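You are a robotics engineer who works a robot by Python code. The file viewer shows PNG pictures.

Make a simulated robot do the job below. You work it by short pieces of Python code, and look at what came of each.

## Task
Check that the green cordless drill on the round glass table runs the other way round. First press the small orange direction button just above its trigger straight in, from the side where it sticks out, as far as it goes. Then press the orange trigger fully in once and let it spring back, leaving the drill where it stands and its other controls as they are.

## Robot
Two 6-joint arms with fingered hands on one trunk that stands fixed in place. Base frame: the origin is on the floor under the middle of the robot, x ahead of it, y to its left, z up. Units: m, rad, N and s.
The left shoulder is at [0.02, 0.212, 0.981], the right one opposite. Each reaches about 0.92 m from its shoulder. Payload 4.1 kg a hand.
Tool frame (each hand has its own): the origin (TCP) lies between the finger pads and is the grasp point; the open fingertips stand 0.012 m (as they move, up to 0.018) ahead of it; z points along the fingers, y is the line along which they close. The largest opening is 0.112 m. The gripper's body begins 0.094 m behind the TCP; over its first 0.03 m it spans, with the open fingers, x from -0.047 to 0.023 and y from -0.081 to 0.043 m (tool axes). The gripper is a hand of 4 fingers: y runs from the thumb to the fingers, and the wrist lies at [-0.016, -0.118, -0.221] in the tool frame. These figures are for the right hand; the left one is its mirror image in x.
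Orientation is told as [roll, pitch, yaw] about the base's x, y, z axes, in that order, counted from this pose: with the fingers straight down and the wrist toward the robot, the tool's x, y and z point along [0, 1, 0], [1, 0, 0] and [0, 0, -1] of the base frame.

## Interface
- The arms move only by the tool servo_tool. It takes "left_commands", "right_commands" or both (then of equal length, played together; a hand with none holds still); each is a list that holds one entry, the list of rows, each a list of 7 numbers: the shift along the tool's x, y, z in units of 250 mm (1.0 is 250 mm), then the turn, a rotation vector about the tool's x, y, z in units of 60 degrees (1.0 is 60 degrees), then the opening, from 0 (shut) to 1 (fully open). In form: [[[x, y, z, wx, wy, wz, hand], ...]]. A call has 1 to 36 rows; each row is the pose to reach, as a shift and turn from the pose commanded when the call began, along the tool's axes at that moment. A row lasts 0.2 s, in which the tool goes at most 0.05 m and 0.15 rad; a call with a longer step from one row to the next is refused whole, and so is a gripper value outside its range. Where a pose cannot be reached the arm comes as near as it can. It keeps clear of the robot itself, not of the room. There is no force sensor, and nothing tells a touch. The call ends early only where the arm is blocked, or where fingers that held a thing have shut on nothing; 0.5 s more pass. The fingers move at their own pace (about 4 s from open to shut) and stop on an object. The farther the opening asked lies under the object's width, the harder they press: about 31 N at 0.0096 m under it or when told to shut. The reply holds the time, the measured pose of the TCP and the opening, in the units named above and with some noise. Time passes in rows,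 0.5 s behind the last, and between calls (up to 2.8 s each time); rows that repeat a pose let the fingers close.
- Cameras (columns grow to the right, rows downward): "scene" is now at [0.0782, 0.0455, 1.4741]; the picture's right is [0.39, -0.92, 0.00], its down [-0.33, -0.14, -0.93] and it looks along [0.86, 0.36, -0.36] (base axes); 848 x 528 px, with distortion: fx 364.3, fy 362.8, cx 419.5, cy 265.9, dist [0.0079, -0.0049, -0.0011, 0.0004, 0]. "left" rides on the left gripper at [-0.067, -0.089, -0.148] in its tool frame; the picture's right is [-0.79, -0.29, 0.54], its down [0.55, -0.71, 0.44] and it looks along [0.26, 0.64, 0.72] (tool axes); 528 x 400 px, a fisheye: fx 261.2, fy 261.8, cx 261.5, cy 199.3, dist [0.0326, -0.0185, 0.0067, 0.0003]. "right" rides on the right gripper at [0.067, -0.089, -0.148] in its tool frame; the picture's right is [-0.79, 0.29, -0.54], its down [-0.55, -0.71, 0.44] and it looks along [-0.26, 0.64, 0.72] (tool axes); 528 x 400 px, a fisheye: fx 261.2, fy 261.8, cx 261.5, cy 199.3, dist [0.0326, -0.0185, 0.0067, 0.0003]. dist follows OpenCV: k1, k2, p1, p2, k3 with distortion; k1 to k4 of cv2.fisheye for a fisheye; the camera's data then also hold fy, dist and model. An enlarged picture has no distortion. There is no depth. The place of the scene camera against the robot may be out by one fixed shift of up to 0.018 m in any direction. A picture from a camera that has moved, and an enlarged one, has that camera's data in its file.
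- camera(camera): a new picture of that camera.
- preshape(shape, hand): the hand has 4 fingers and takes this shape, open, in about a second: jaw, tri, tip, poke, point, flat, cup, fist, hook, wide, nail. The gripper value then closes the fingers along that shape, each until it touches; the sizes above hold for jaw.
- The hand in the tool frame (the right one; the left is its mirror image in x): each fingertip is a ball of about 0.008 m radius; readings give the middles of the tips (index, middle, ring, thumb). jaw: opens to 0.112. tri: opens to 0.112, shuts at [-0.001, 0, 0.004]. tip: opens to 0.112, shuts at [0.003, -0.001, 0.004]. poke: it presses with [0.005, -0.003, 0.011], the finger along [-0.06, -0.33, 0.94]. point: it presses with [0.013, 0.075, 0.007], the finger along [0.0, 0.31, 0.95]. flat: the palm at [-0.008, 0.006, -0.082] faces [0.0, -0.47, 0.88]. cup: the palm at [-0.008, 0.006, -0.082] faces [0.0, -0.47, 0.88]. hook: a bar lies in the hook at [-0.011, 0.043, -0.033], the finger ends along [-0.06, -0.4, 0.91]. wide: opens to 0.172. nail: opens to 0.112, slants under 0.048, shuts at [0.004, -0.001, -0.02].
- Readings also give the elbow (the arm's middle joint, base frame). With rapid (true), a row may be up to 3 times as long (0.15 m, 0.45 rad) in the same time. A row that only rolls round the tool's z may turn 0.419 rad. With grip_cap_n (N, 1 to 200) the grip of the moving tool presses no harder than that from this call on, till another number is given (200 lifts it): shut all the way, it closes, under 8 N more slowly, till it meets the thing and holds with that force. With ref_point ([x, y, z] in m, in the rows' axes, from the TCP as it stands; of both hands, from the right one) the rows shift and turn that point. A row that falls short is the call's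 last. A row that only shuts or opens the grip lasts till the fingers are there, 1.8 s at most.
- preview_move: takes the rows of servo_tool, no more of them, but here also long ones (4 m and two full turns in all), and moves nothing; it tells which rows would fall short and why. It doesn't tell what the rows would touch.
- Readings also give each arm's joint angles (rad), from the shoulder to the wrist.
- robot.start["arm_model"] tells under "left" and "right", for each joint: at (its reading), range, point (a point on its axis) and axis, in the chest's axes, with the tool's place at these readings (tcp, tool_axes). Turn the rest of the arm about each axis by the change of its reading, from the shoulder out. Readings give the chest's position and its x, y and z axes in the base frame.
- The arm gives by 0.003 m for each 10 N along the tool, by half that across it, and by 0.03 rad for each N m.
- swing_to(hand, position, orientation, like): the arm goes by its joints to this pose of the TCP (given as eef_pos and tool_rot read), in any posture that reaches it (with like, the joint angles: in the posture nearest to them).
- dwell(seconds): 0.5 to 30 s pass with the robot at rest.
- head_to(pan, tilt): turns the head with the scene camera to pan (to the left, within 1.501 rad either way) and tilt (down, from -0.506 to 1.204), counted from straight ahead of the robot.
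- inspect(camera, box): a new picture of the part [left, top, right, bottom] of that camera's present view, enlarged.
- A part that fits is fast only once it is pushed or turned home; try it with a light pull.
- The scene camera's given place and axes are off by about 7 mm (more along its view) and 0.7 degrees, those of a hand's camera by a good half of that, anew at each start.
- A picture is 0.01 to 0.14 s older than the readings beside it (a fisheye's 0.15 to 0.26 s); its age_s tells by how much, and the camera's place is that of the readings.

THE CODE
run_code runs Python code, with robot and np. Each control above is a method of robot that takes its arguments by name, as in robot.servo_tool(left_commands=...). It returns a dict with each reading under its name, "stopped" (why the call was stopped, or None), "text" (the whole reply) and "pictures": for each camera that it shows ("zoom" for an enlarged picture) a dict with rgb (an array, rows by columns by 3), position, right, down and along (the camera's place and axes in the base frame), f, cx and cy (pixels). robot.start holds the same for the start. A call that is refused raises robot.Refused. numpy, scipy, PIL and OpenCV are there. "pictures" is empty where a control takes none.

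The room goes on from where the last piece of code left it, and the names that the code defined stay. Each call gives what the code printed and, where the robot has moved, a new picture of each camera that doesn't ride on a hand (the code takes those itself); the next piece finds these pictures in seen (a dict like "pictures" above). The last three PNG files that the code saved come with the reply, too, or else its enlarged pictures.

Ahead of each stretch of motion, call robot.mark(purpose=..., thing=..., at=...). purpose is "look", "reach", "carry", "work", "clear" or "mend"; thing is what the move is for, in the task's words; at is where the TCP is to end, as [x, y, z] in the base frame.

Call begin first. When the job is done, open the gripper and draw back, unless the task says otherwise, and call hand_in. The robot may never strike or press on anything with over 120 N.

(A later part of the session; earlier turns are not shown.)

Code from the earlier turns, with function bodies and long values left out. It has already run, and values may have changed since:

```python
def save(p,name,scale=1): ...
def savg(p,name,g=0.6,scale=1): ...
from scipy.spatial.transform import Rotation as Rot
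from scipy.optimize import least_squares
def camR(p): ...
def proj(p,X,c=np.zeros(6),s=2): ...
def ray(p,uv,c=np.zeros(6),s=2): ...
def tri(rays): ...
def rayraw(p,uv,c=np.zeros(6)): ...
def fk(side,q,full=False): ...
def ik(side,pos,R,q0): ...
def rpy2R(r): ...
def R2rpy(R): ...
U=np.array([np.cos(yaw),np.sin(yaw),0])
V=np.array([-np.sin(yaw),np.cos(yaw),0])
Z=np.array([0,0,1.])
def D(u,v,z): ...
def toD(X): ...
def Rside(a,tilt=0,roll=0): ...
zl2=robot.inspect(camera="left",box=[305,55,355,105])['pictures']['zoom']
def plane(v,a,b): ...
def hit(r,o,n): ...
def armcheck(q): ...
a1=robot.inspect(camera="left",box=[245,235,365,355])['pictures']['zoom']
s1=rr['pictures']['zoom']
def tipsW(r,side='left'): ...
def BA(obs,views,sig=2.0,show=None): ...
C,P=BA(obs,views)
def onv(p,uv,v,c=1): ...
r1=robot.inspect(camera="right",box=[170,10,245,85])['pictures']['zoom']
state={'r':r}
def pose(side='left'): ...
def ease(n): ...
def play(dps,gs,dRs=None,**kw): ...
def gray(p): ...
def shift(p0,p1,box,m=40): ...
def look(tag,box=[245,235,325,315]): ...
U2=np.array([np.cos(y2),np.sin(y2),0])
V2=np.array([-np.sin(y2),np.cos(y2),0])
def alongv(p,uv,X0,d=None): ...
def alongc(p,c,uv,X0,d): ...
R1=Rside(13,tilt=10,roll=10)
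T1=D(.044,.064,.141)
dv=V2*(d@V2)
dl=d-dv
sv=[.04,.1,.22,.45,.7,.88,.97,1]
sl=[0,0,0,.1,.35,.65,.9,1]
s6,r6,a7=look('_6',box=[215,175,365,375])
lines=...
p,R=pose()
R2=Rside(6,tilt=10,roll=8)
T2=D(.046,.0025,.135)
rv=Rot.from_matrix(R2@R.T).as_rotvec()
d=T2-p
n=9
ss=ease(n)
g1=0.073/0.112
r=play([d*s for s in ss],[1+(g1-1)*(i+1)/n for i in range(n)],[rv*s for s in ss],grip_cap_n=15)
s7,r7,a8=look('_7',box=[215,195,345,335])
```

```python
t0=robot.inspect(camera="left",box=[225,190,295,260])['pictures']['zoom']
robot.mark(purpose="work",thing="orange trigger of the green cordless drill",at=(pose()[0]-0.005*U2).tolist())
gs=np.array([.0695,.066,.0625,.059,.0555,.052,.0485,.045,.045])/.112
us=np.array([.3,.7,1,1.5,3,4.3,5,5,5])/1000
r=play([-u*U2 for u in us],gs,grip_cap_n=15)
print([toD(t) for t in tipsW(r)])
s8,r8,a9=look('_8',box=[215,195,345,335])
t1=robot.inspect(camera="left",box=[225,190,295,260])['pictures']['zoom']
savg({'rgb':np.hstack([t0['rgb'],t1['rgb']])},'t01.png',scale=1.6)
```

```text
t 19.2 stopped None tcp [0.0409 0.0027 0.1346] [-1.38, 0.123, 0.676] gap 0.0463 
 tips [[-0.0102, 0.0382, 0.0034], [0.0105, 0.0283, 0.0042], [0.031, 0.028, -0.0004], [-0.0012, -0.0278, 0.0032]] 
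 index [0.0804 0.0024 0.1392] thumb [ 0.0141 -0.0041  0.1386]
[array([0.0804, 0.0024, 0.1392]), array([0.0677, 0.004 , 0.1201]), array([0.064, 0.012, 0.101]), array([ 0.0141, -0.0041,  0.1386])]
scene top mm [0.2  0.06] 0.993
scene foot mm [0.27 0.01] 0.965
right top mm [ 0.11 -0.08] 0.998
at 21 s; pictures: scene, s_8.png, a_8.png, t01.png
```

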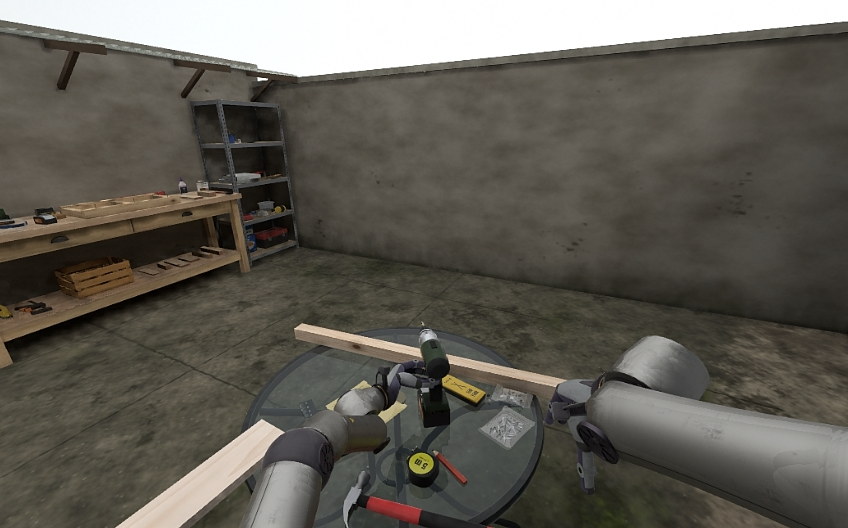

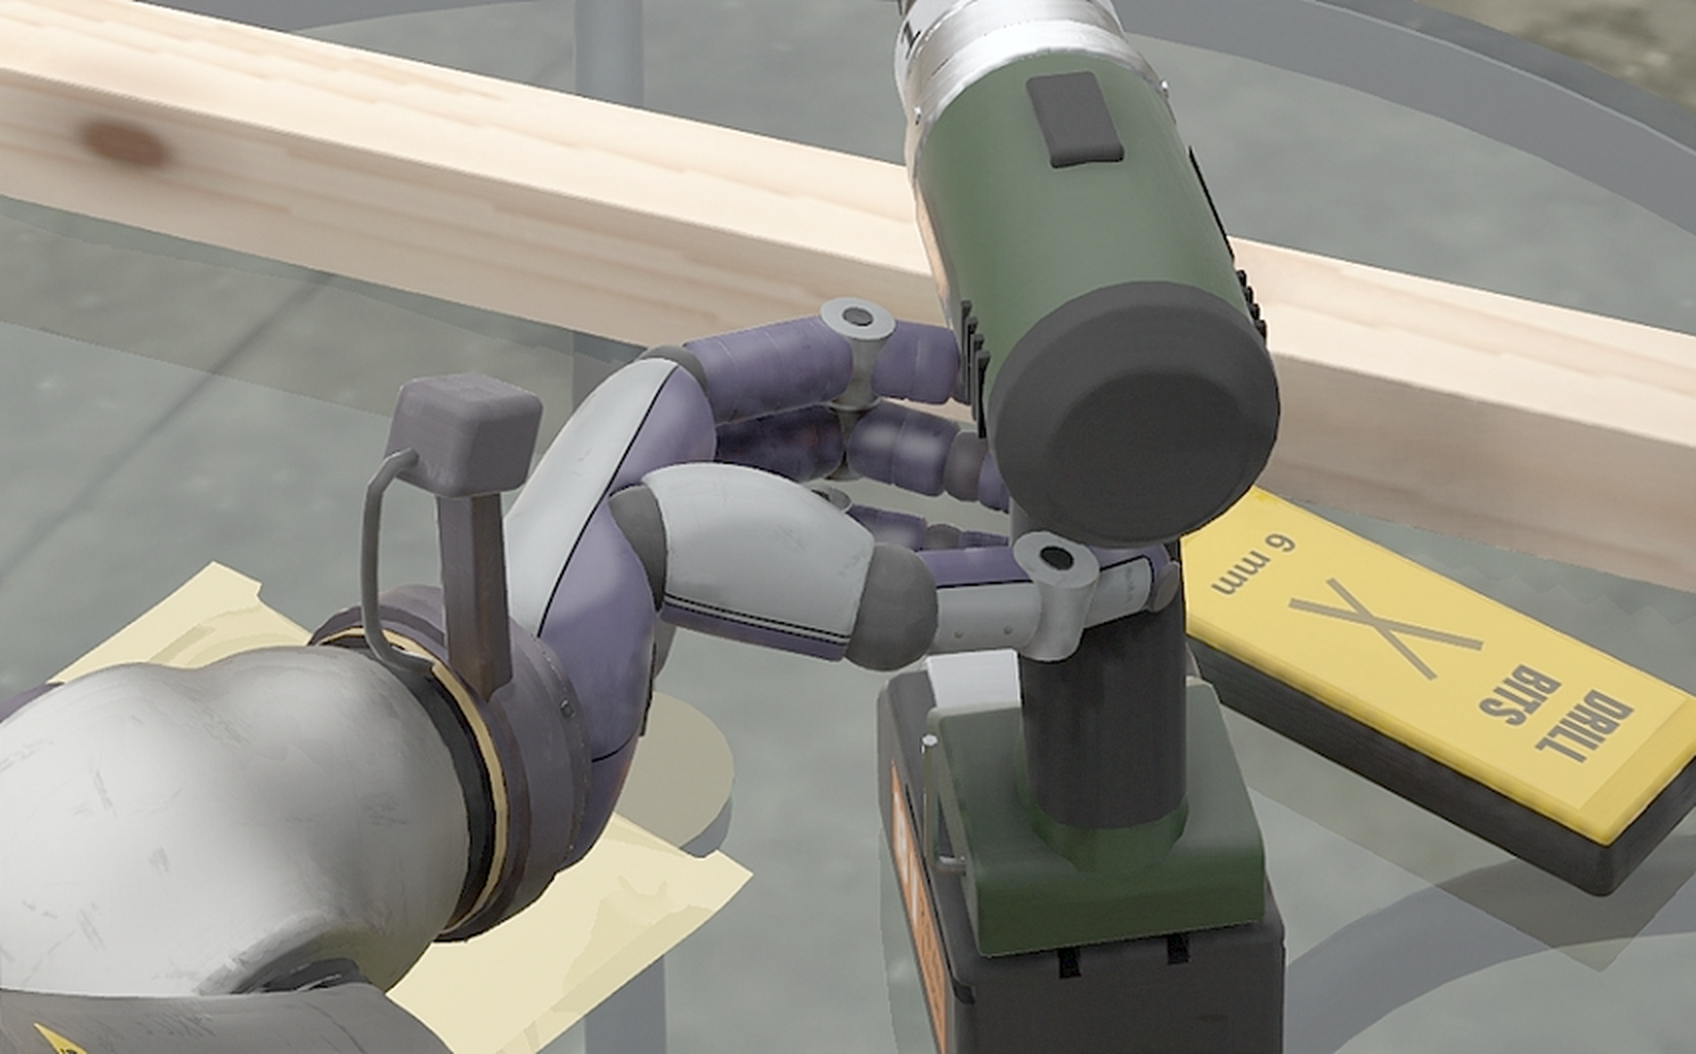

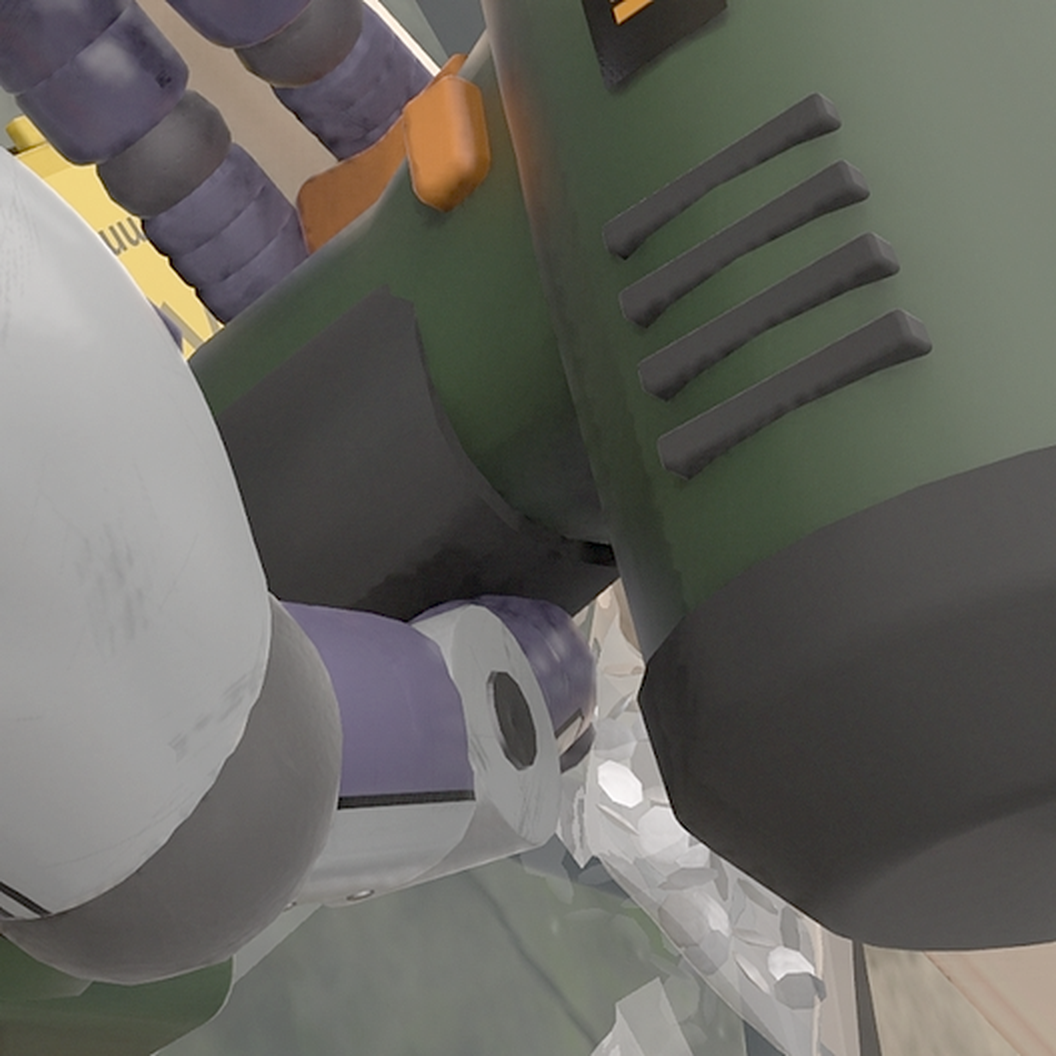

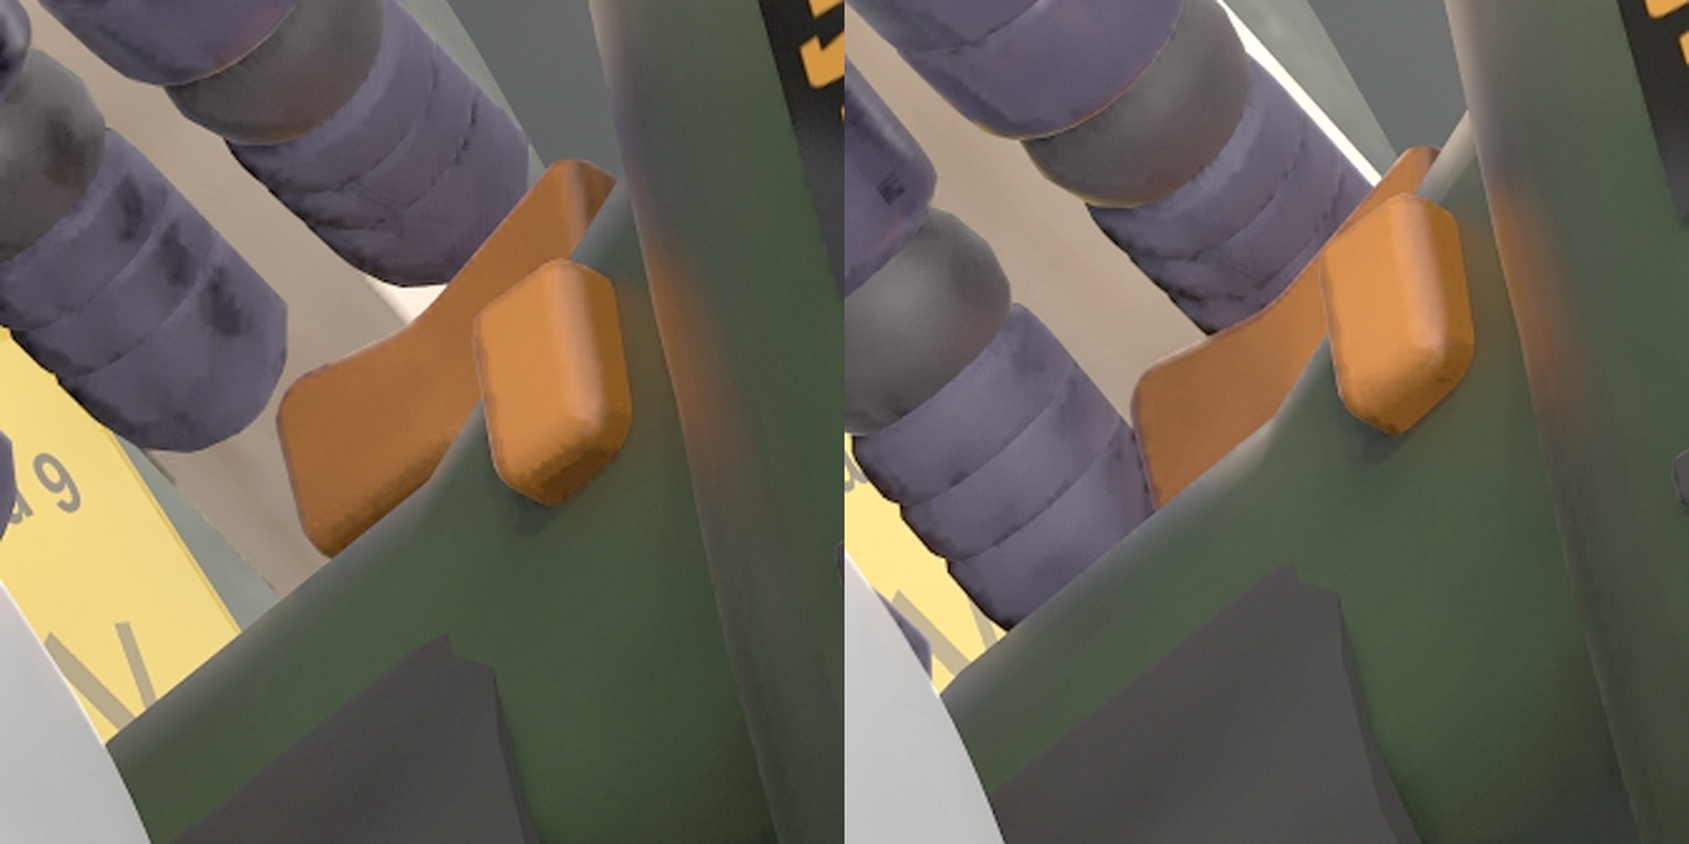

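```python
rc=robot.camera(camera="left");print(rc.keys(),rc['text'])
t2=robot.inspect(camera="left",box=[225,190,295,260])['pictures']['zoom']
s9,r9,a10=look('_9',box=[215,195,345,335])
savg({'rgb':np.hstack([t1['rgb'],t2['rgb']])},'t12.png',scale=1.6)
k=2/1.6
for p_,a_,b_,c_ in ((t0,(286,385),(566,160),(551,505)),(t1,(1141-845,377),(1416-845,148),(1396-845,434))):
    print(onv(p_,np.array(a_)*k,.007),onv(p_,np.array(b_)*k,.007),onv(p_,np.array(c_)*k,.0185))
```

```text
dict_keys(['stopped', 'text', 'taken', 'pictures']) taken
scene top mm [0.21 0.09] 0.993
scene foot mm [0.33 0.06] 0.965
right top mm [ 0.04 -0.03] 0.998
[0.08   0.007  0.1286] [0.0815 0.007  0.1544] [0.049  0.0185 0.1573]
[0.0755 0.007  0.1294] [0.0775 0.007  0.1547] [0.0485 0.0185 0.1579]
at 22 s; pictures: s_9.png, a_9.png, t12.png
```

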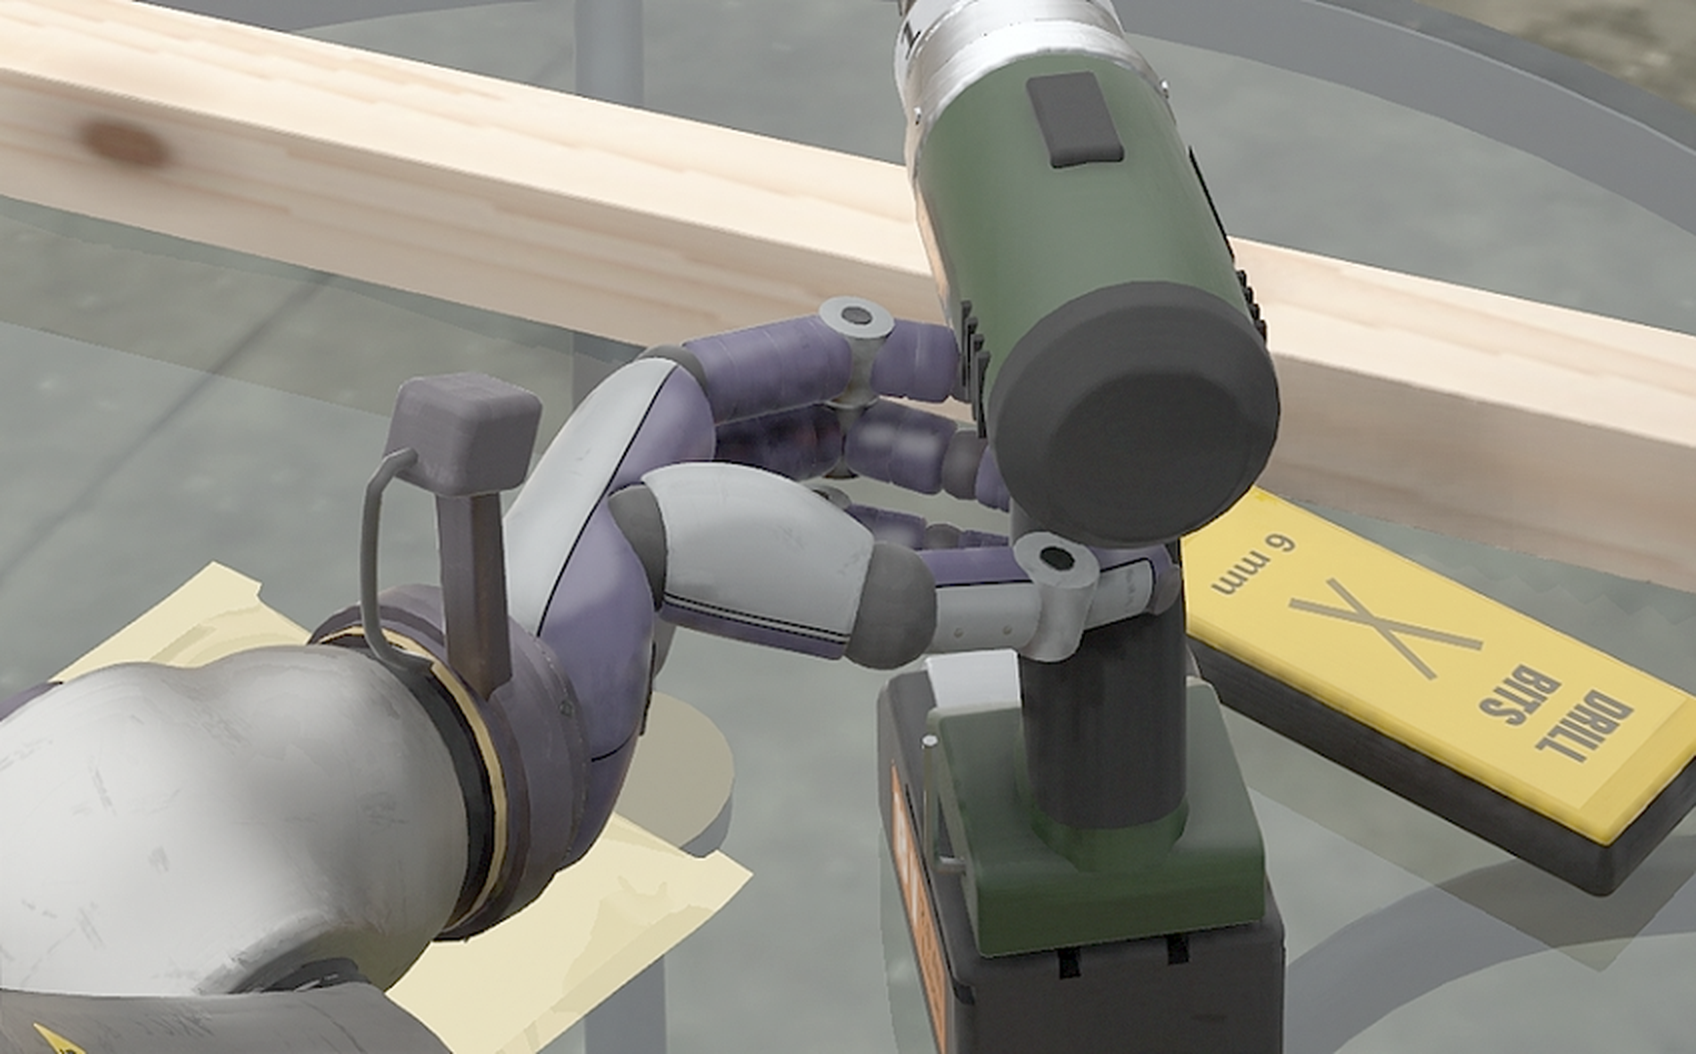

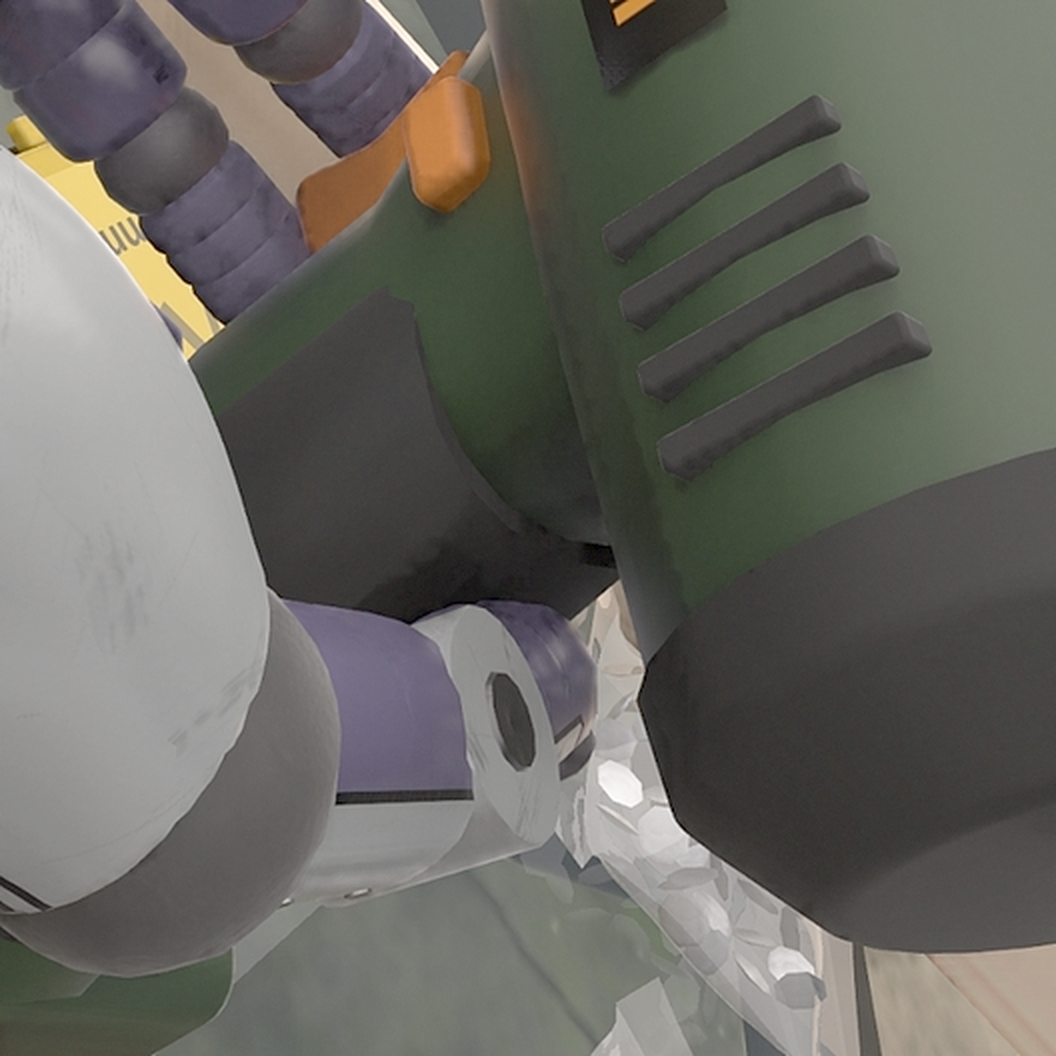

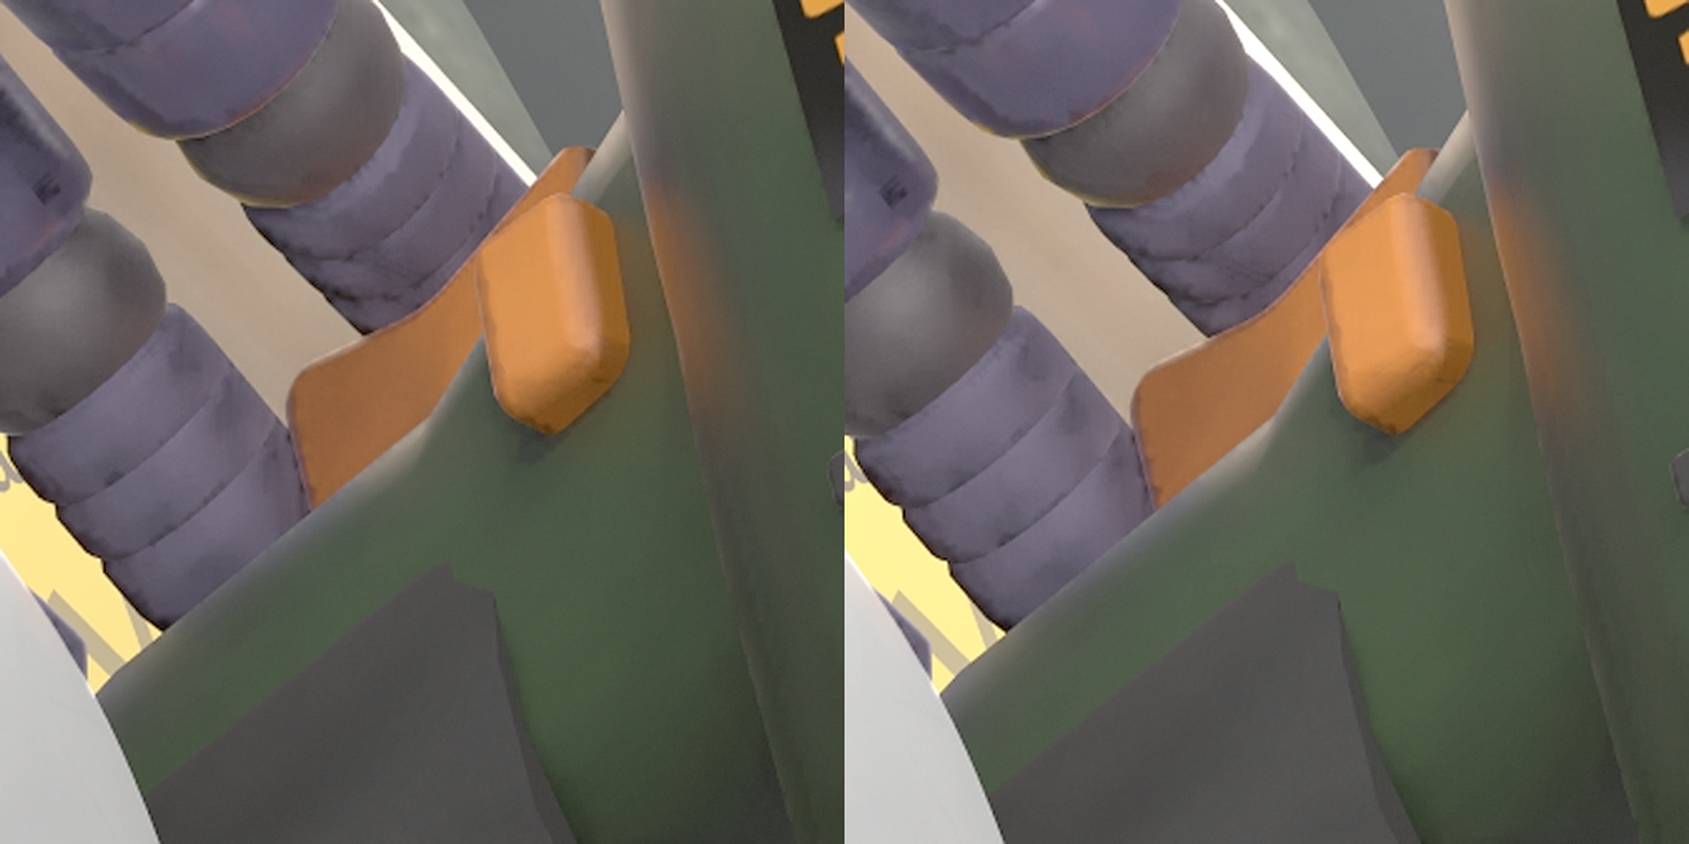

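```python
print(toD(tri([ray(s7,(1186,612),C[0]),ray(a8,(650,985),C[1]),ray(r7,(484,893),C[2])])[0]))
print(toD(tri([ray(s9,(1163,585),C[0]),ray(a10,(578,762),C[1])])[0]))
print('pin',toD(tri([ray(s7,(1067,570),C[0]),ray(a8,(571,901),C[1])])[0]),toD(tri([ray(s9,(1055,558),C[0]),ray(a10,(511,721),C[1])])[0]))
rt=robot.inspect(camera="right",box=[175,45,230,100])['pictures']['zoom'];savg(rt,'rt.png',g=.5,scale=2)
```

```text
[-0.0063 -0.0113  0.1406]
[ 0.0078 -0.009   0.139 ]
pin [-0.0059  0.0144  0.1549] [0.0033 0.0151 0.1517]
at 22 s; pictures: rt.png
```

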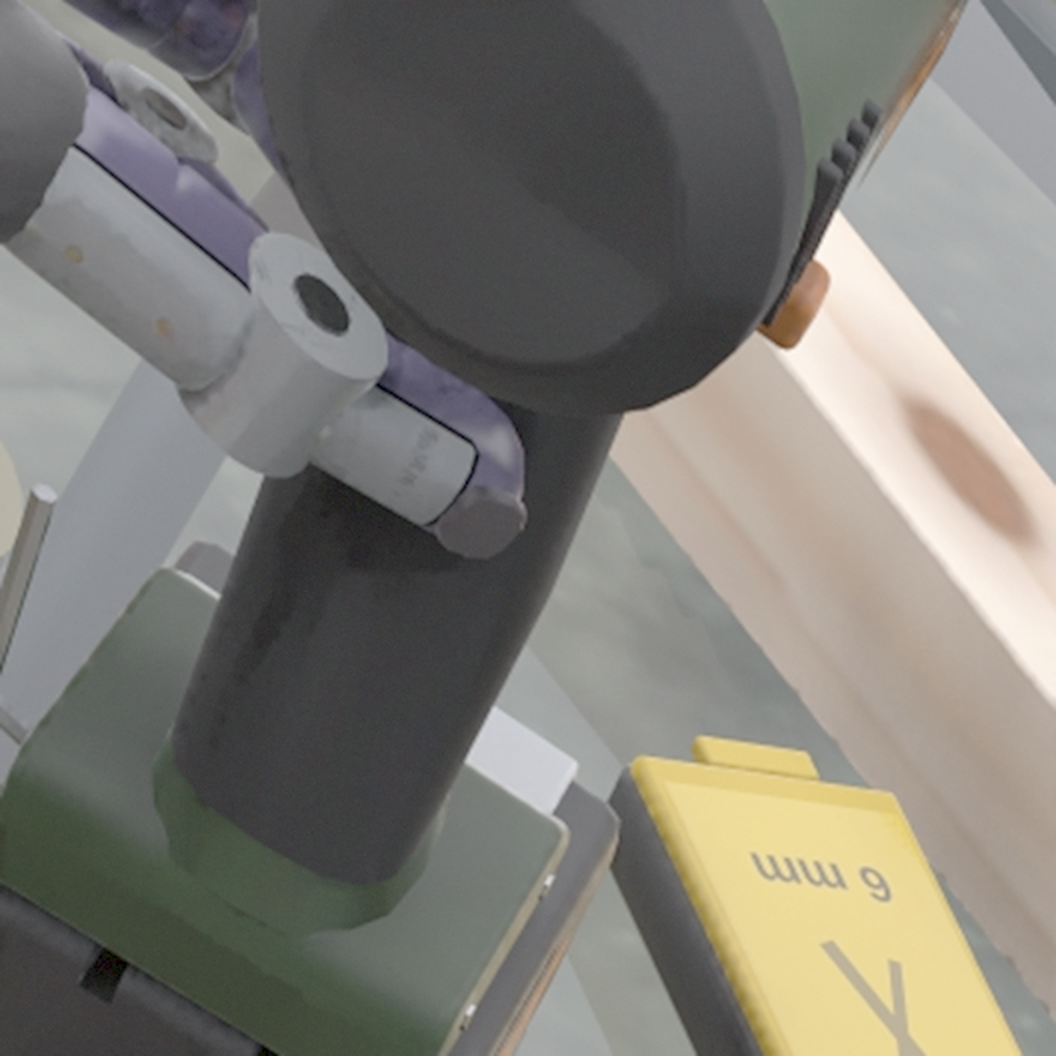

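```python
robot.mark(purpose="work",thing="orange trigger of the green cordless drill",at=(pose()[0]-0.003*U2).tolist())
gs=np.array([.0415,.038,.0345,.031,.031])/.112
us=np.array([1,2,2.7,3,3])/1000
r=play([-u*U2 for u in us],gs,grip_cap_n=22)
print([toD(t) for t in tipsW(r)])
s10,r10,a11=look('_10',box=[215,195,345,335])
t3=robot.inspect(camera="left",box=[225,190,295,260])['pictures']['zoom']
savg({'rgb':np.hstack([t2['rgb'],t3['rgb']])},'t23.png',scale=1.6)
```

```text
t 23.7 stopped None tcp [0.0378 0.0037 0.1342] [-1.382, 0.121, 0.678] gap 0.0411 
 tips [[-0.01, 0.0354, 0.005], [0.0105, 0.0283, 0.0042], [0.0313, 0.0259, 0.0011], [-0.001, -0.0241, 0.0022]] 
 index [0.0746 0.0016 0.1387] thumb [ 0.0144 -0.0017  0.1377]
[array([0.0746, 0.0016, 0.1387]), array([0.0646, 0.005 , 0.1198]), array([0.059 , 0.0113, 0.1003]), array([ 0.0144, -0.0017,  0.1377])]
scene top mm [0.13 0.11] 0.995
scene foot mm [0.3  0.07] 0.964
right top mm [ 0.11 -0.08] 0.999
at 26 s; pictures: scene, s_10.png, a_10.png, t23.png
```

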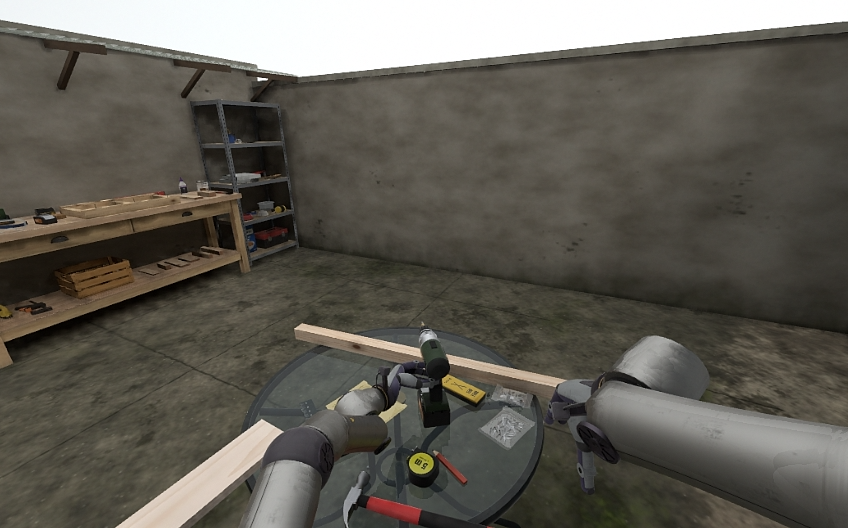

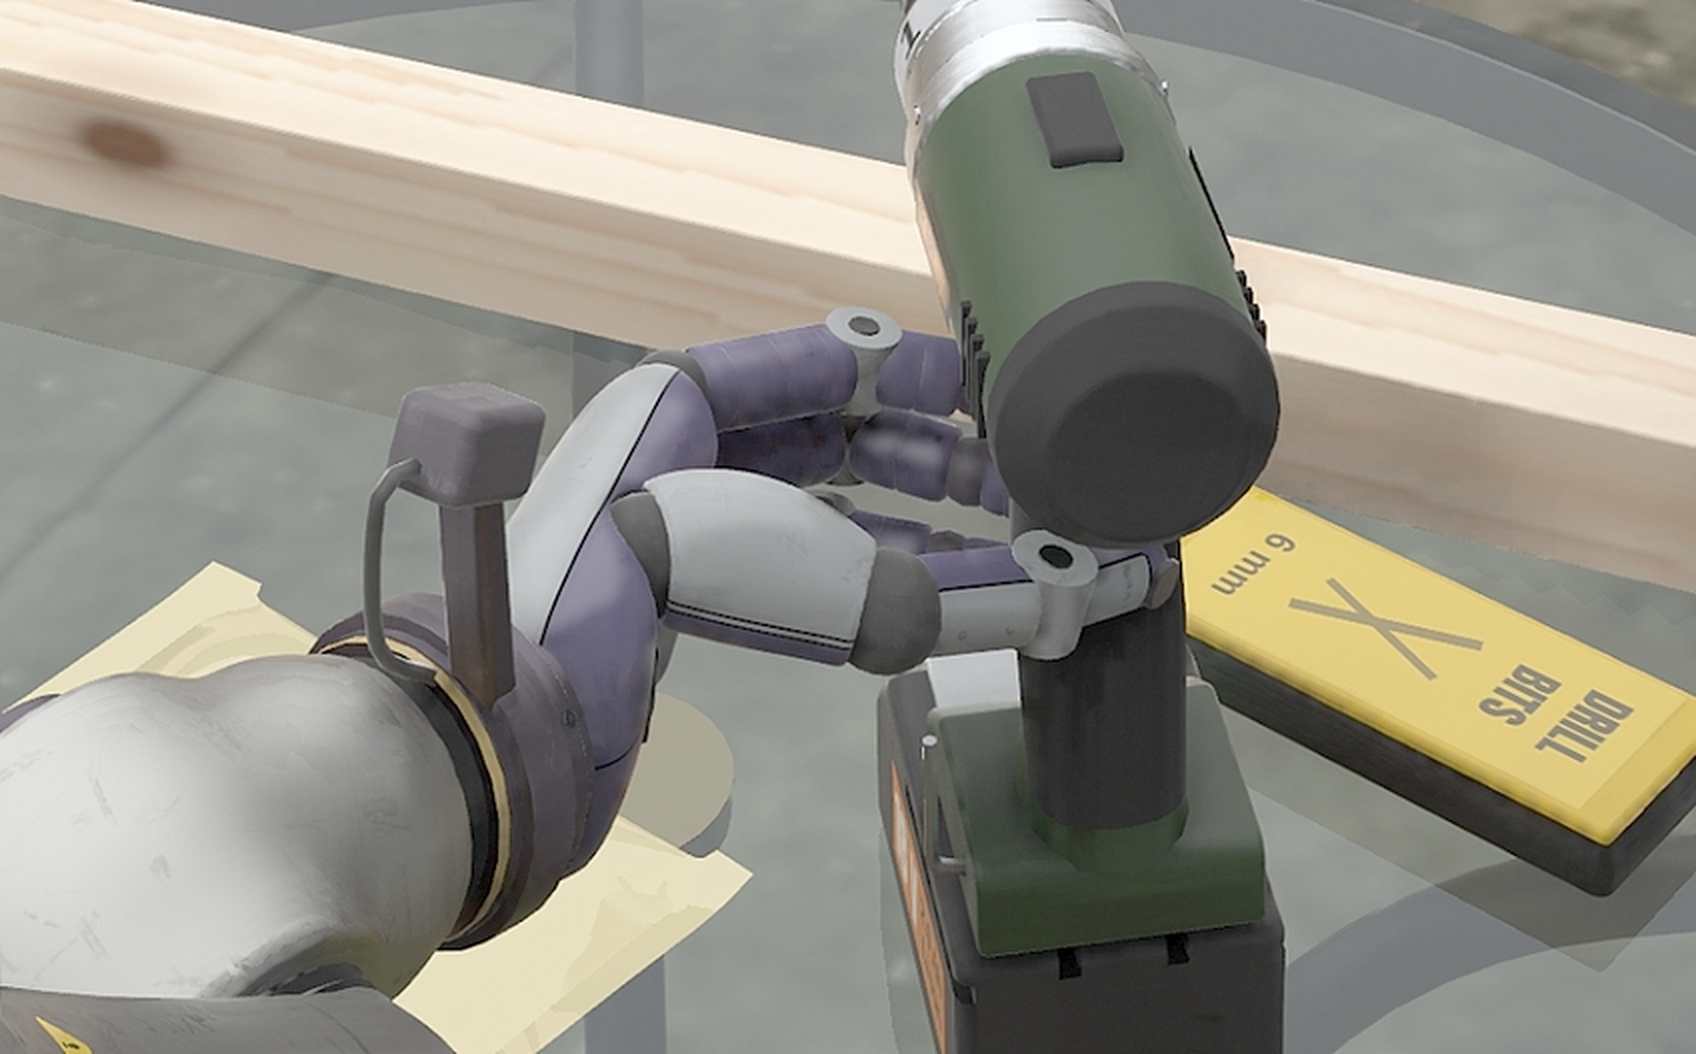

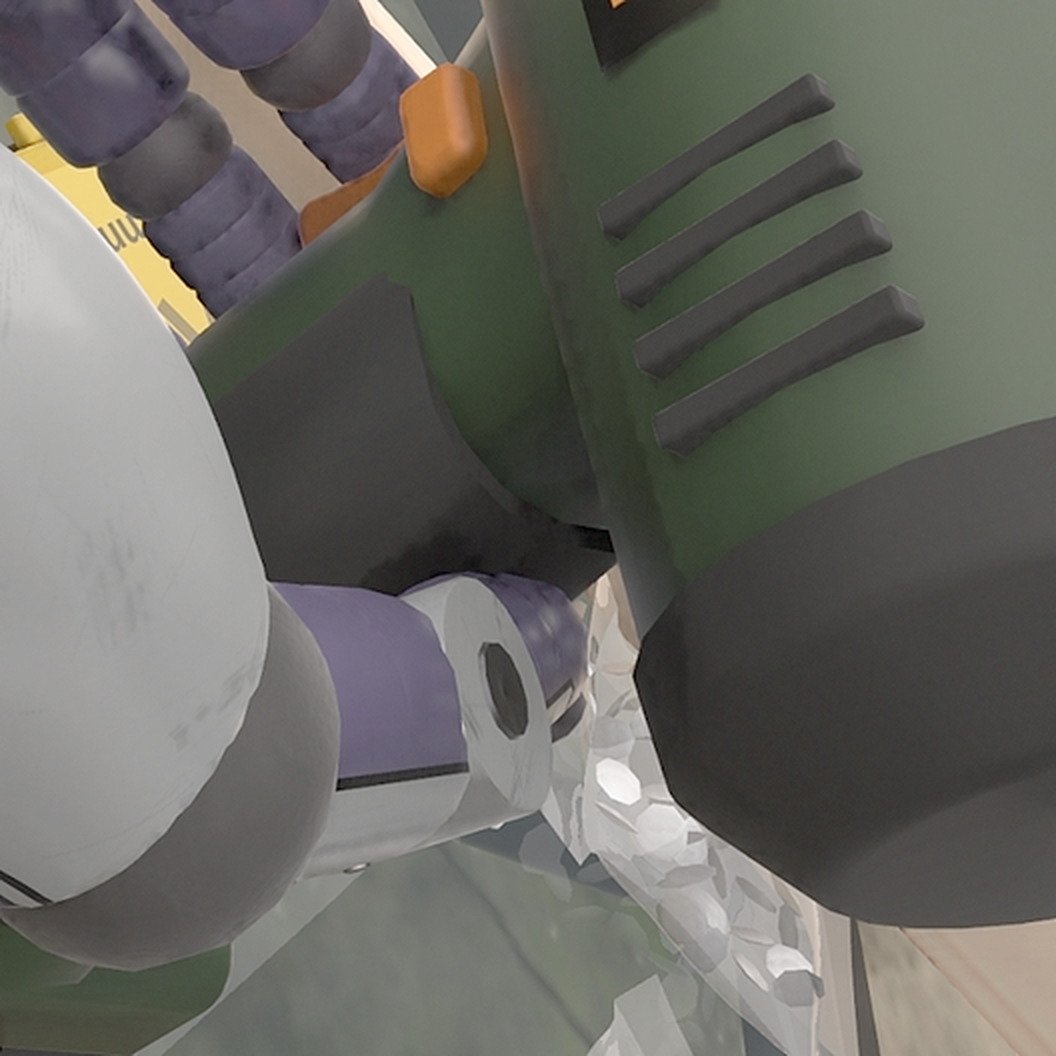

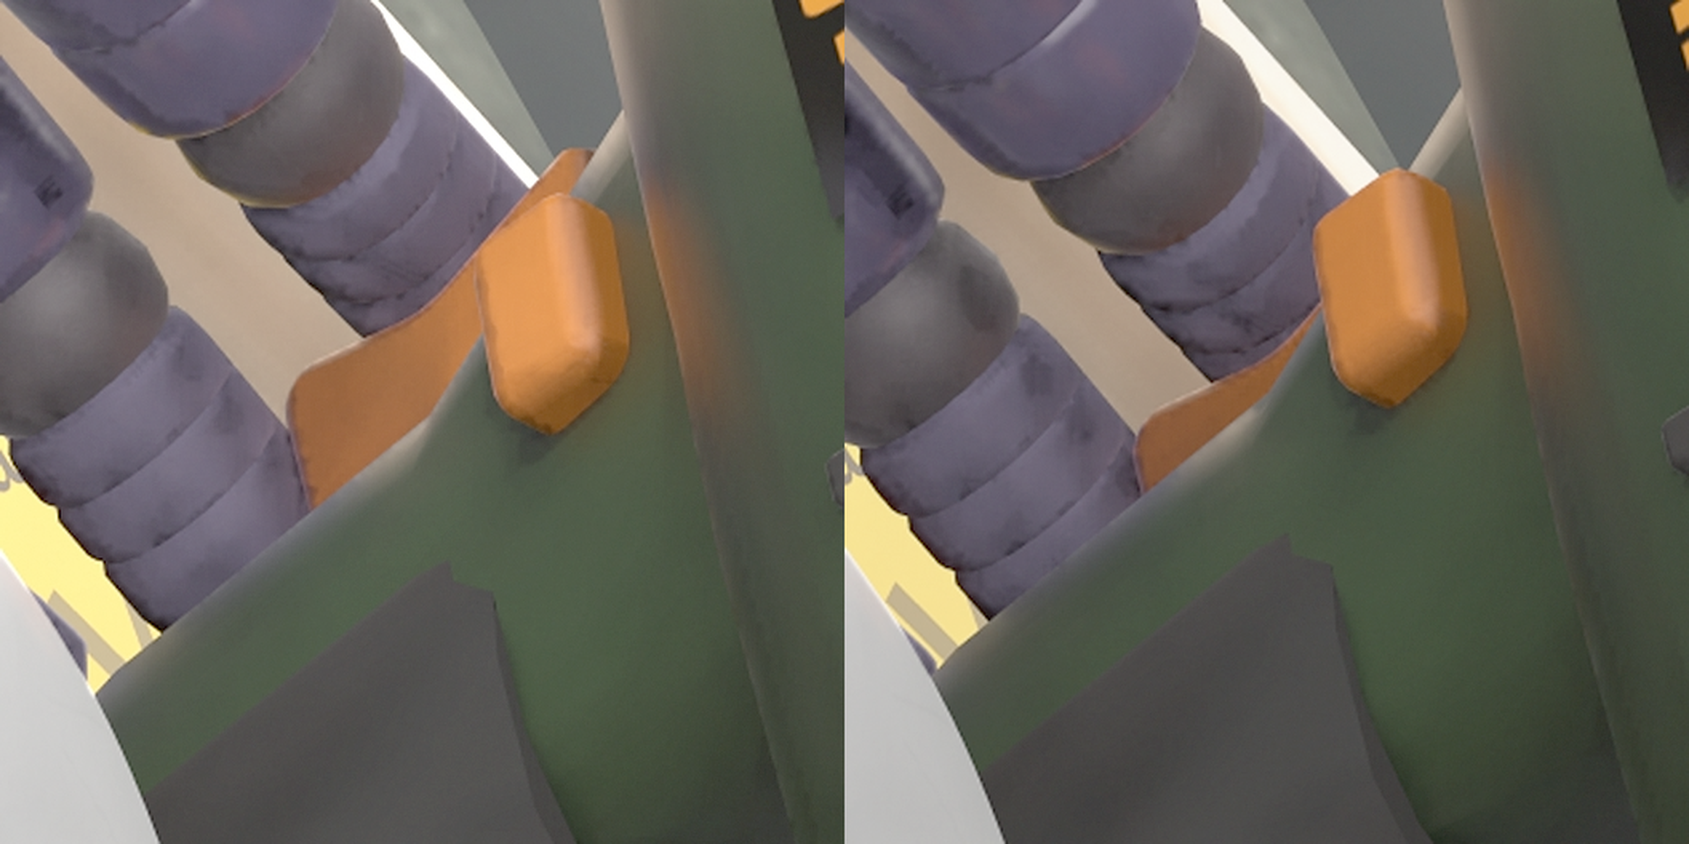

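```python
print(onv(t3,np.array((1145-845,421))*k,.007),onv(t3,np.array((1390-845,408))*k,.0185))
robot.mark(purpose="work",thing="orange trigger of the green cordless drill",at=(pose()[0]-0.0015*U2).tolist())
gs=np.array([.0275,.024,.024])/.112
us=np.array([.7,1.3,1.5])/1000
r=play([-u*U2 for u in us],gs,grip_cap_n=30)
print([toD(t) for t in tipsW(r)])
s11,r11,a12=look('_11',box=[215,195,345,335])
t4=robot.inspect(camera="left",box=[225,190,295,260])['pictures']['zoom']
savg({'rgb':np.hstack([t3['rgb'],t4['rgb']])},'t34.png',scale=1.6)
print('trigger',shift(t3,t4,np.array([1130-845,390,1200-845,445])*k),'button',shift(t3,t4,np.array([1330-845,250,1480-845,420])*k))
```

```text
[0.0686 0.007  0.1283] [0.0468 0.0185 0.1571]
t 26.5 stopped None tcp [0.036  0.0038 0.1346] [-1.382, 0.121, 0.678] gap 0.0388 
 tips [[-0.01, 0.0354, 0.005], [0.0111, 0.0281, 0.0046], [0.0308, 0.0262, -0.0002], [-0.001, -0.0241, 0.0022]] 
 index [0.0728 0.0017 0.1391] thumb [ 0.0127 -0.0015  0.1381]
[array([0.0728, 0.0017, 0.1391]), array([0.0626, 0.0048, 0.1195]), array([0.0574, 0.0126, 0.1014]), array([ 0.0127, -0.0015,  0.1381])]
scene top mm [0.36 0.81] 0.994
scene foot mm [0.28 1.06] 0.934
right top mm [-0.31  0.37] 0.999
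trigger (array([-0.1546, -0.8716]), np.float32(0.99600285)) button (array([-1.0603, -2.4724]), np.float32(0.99807805))
at 28 s; pictures: scene, s_11.png, a_11.png, t34.png
```

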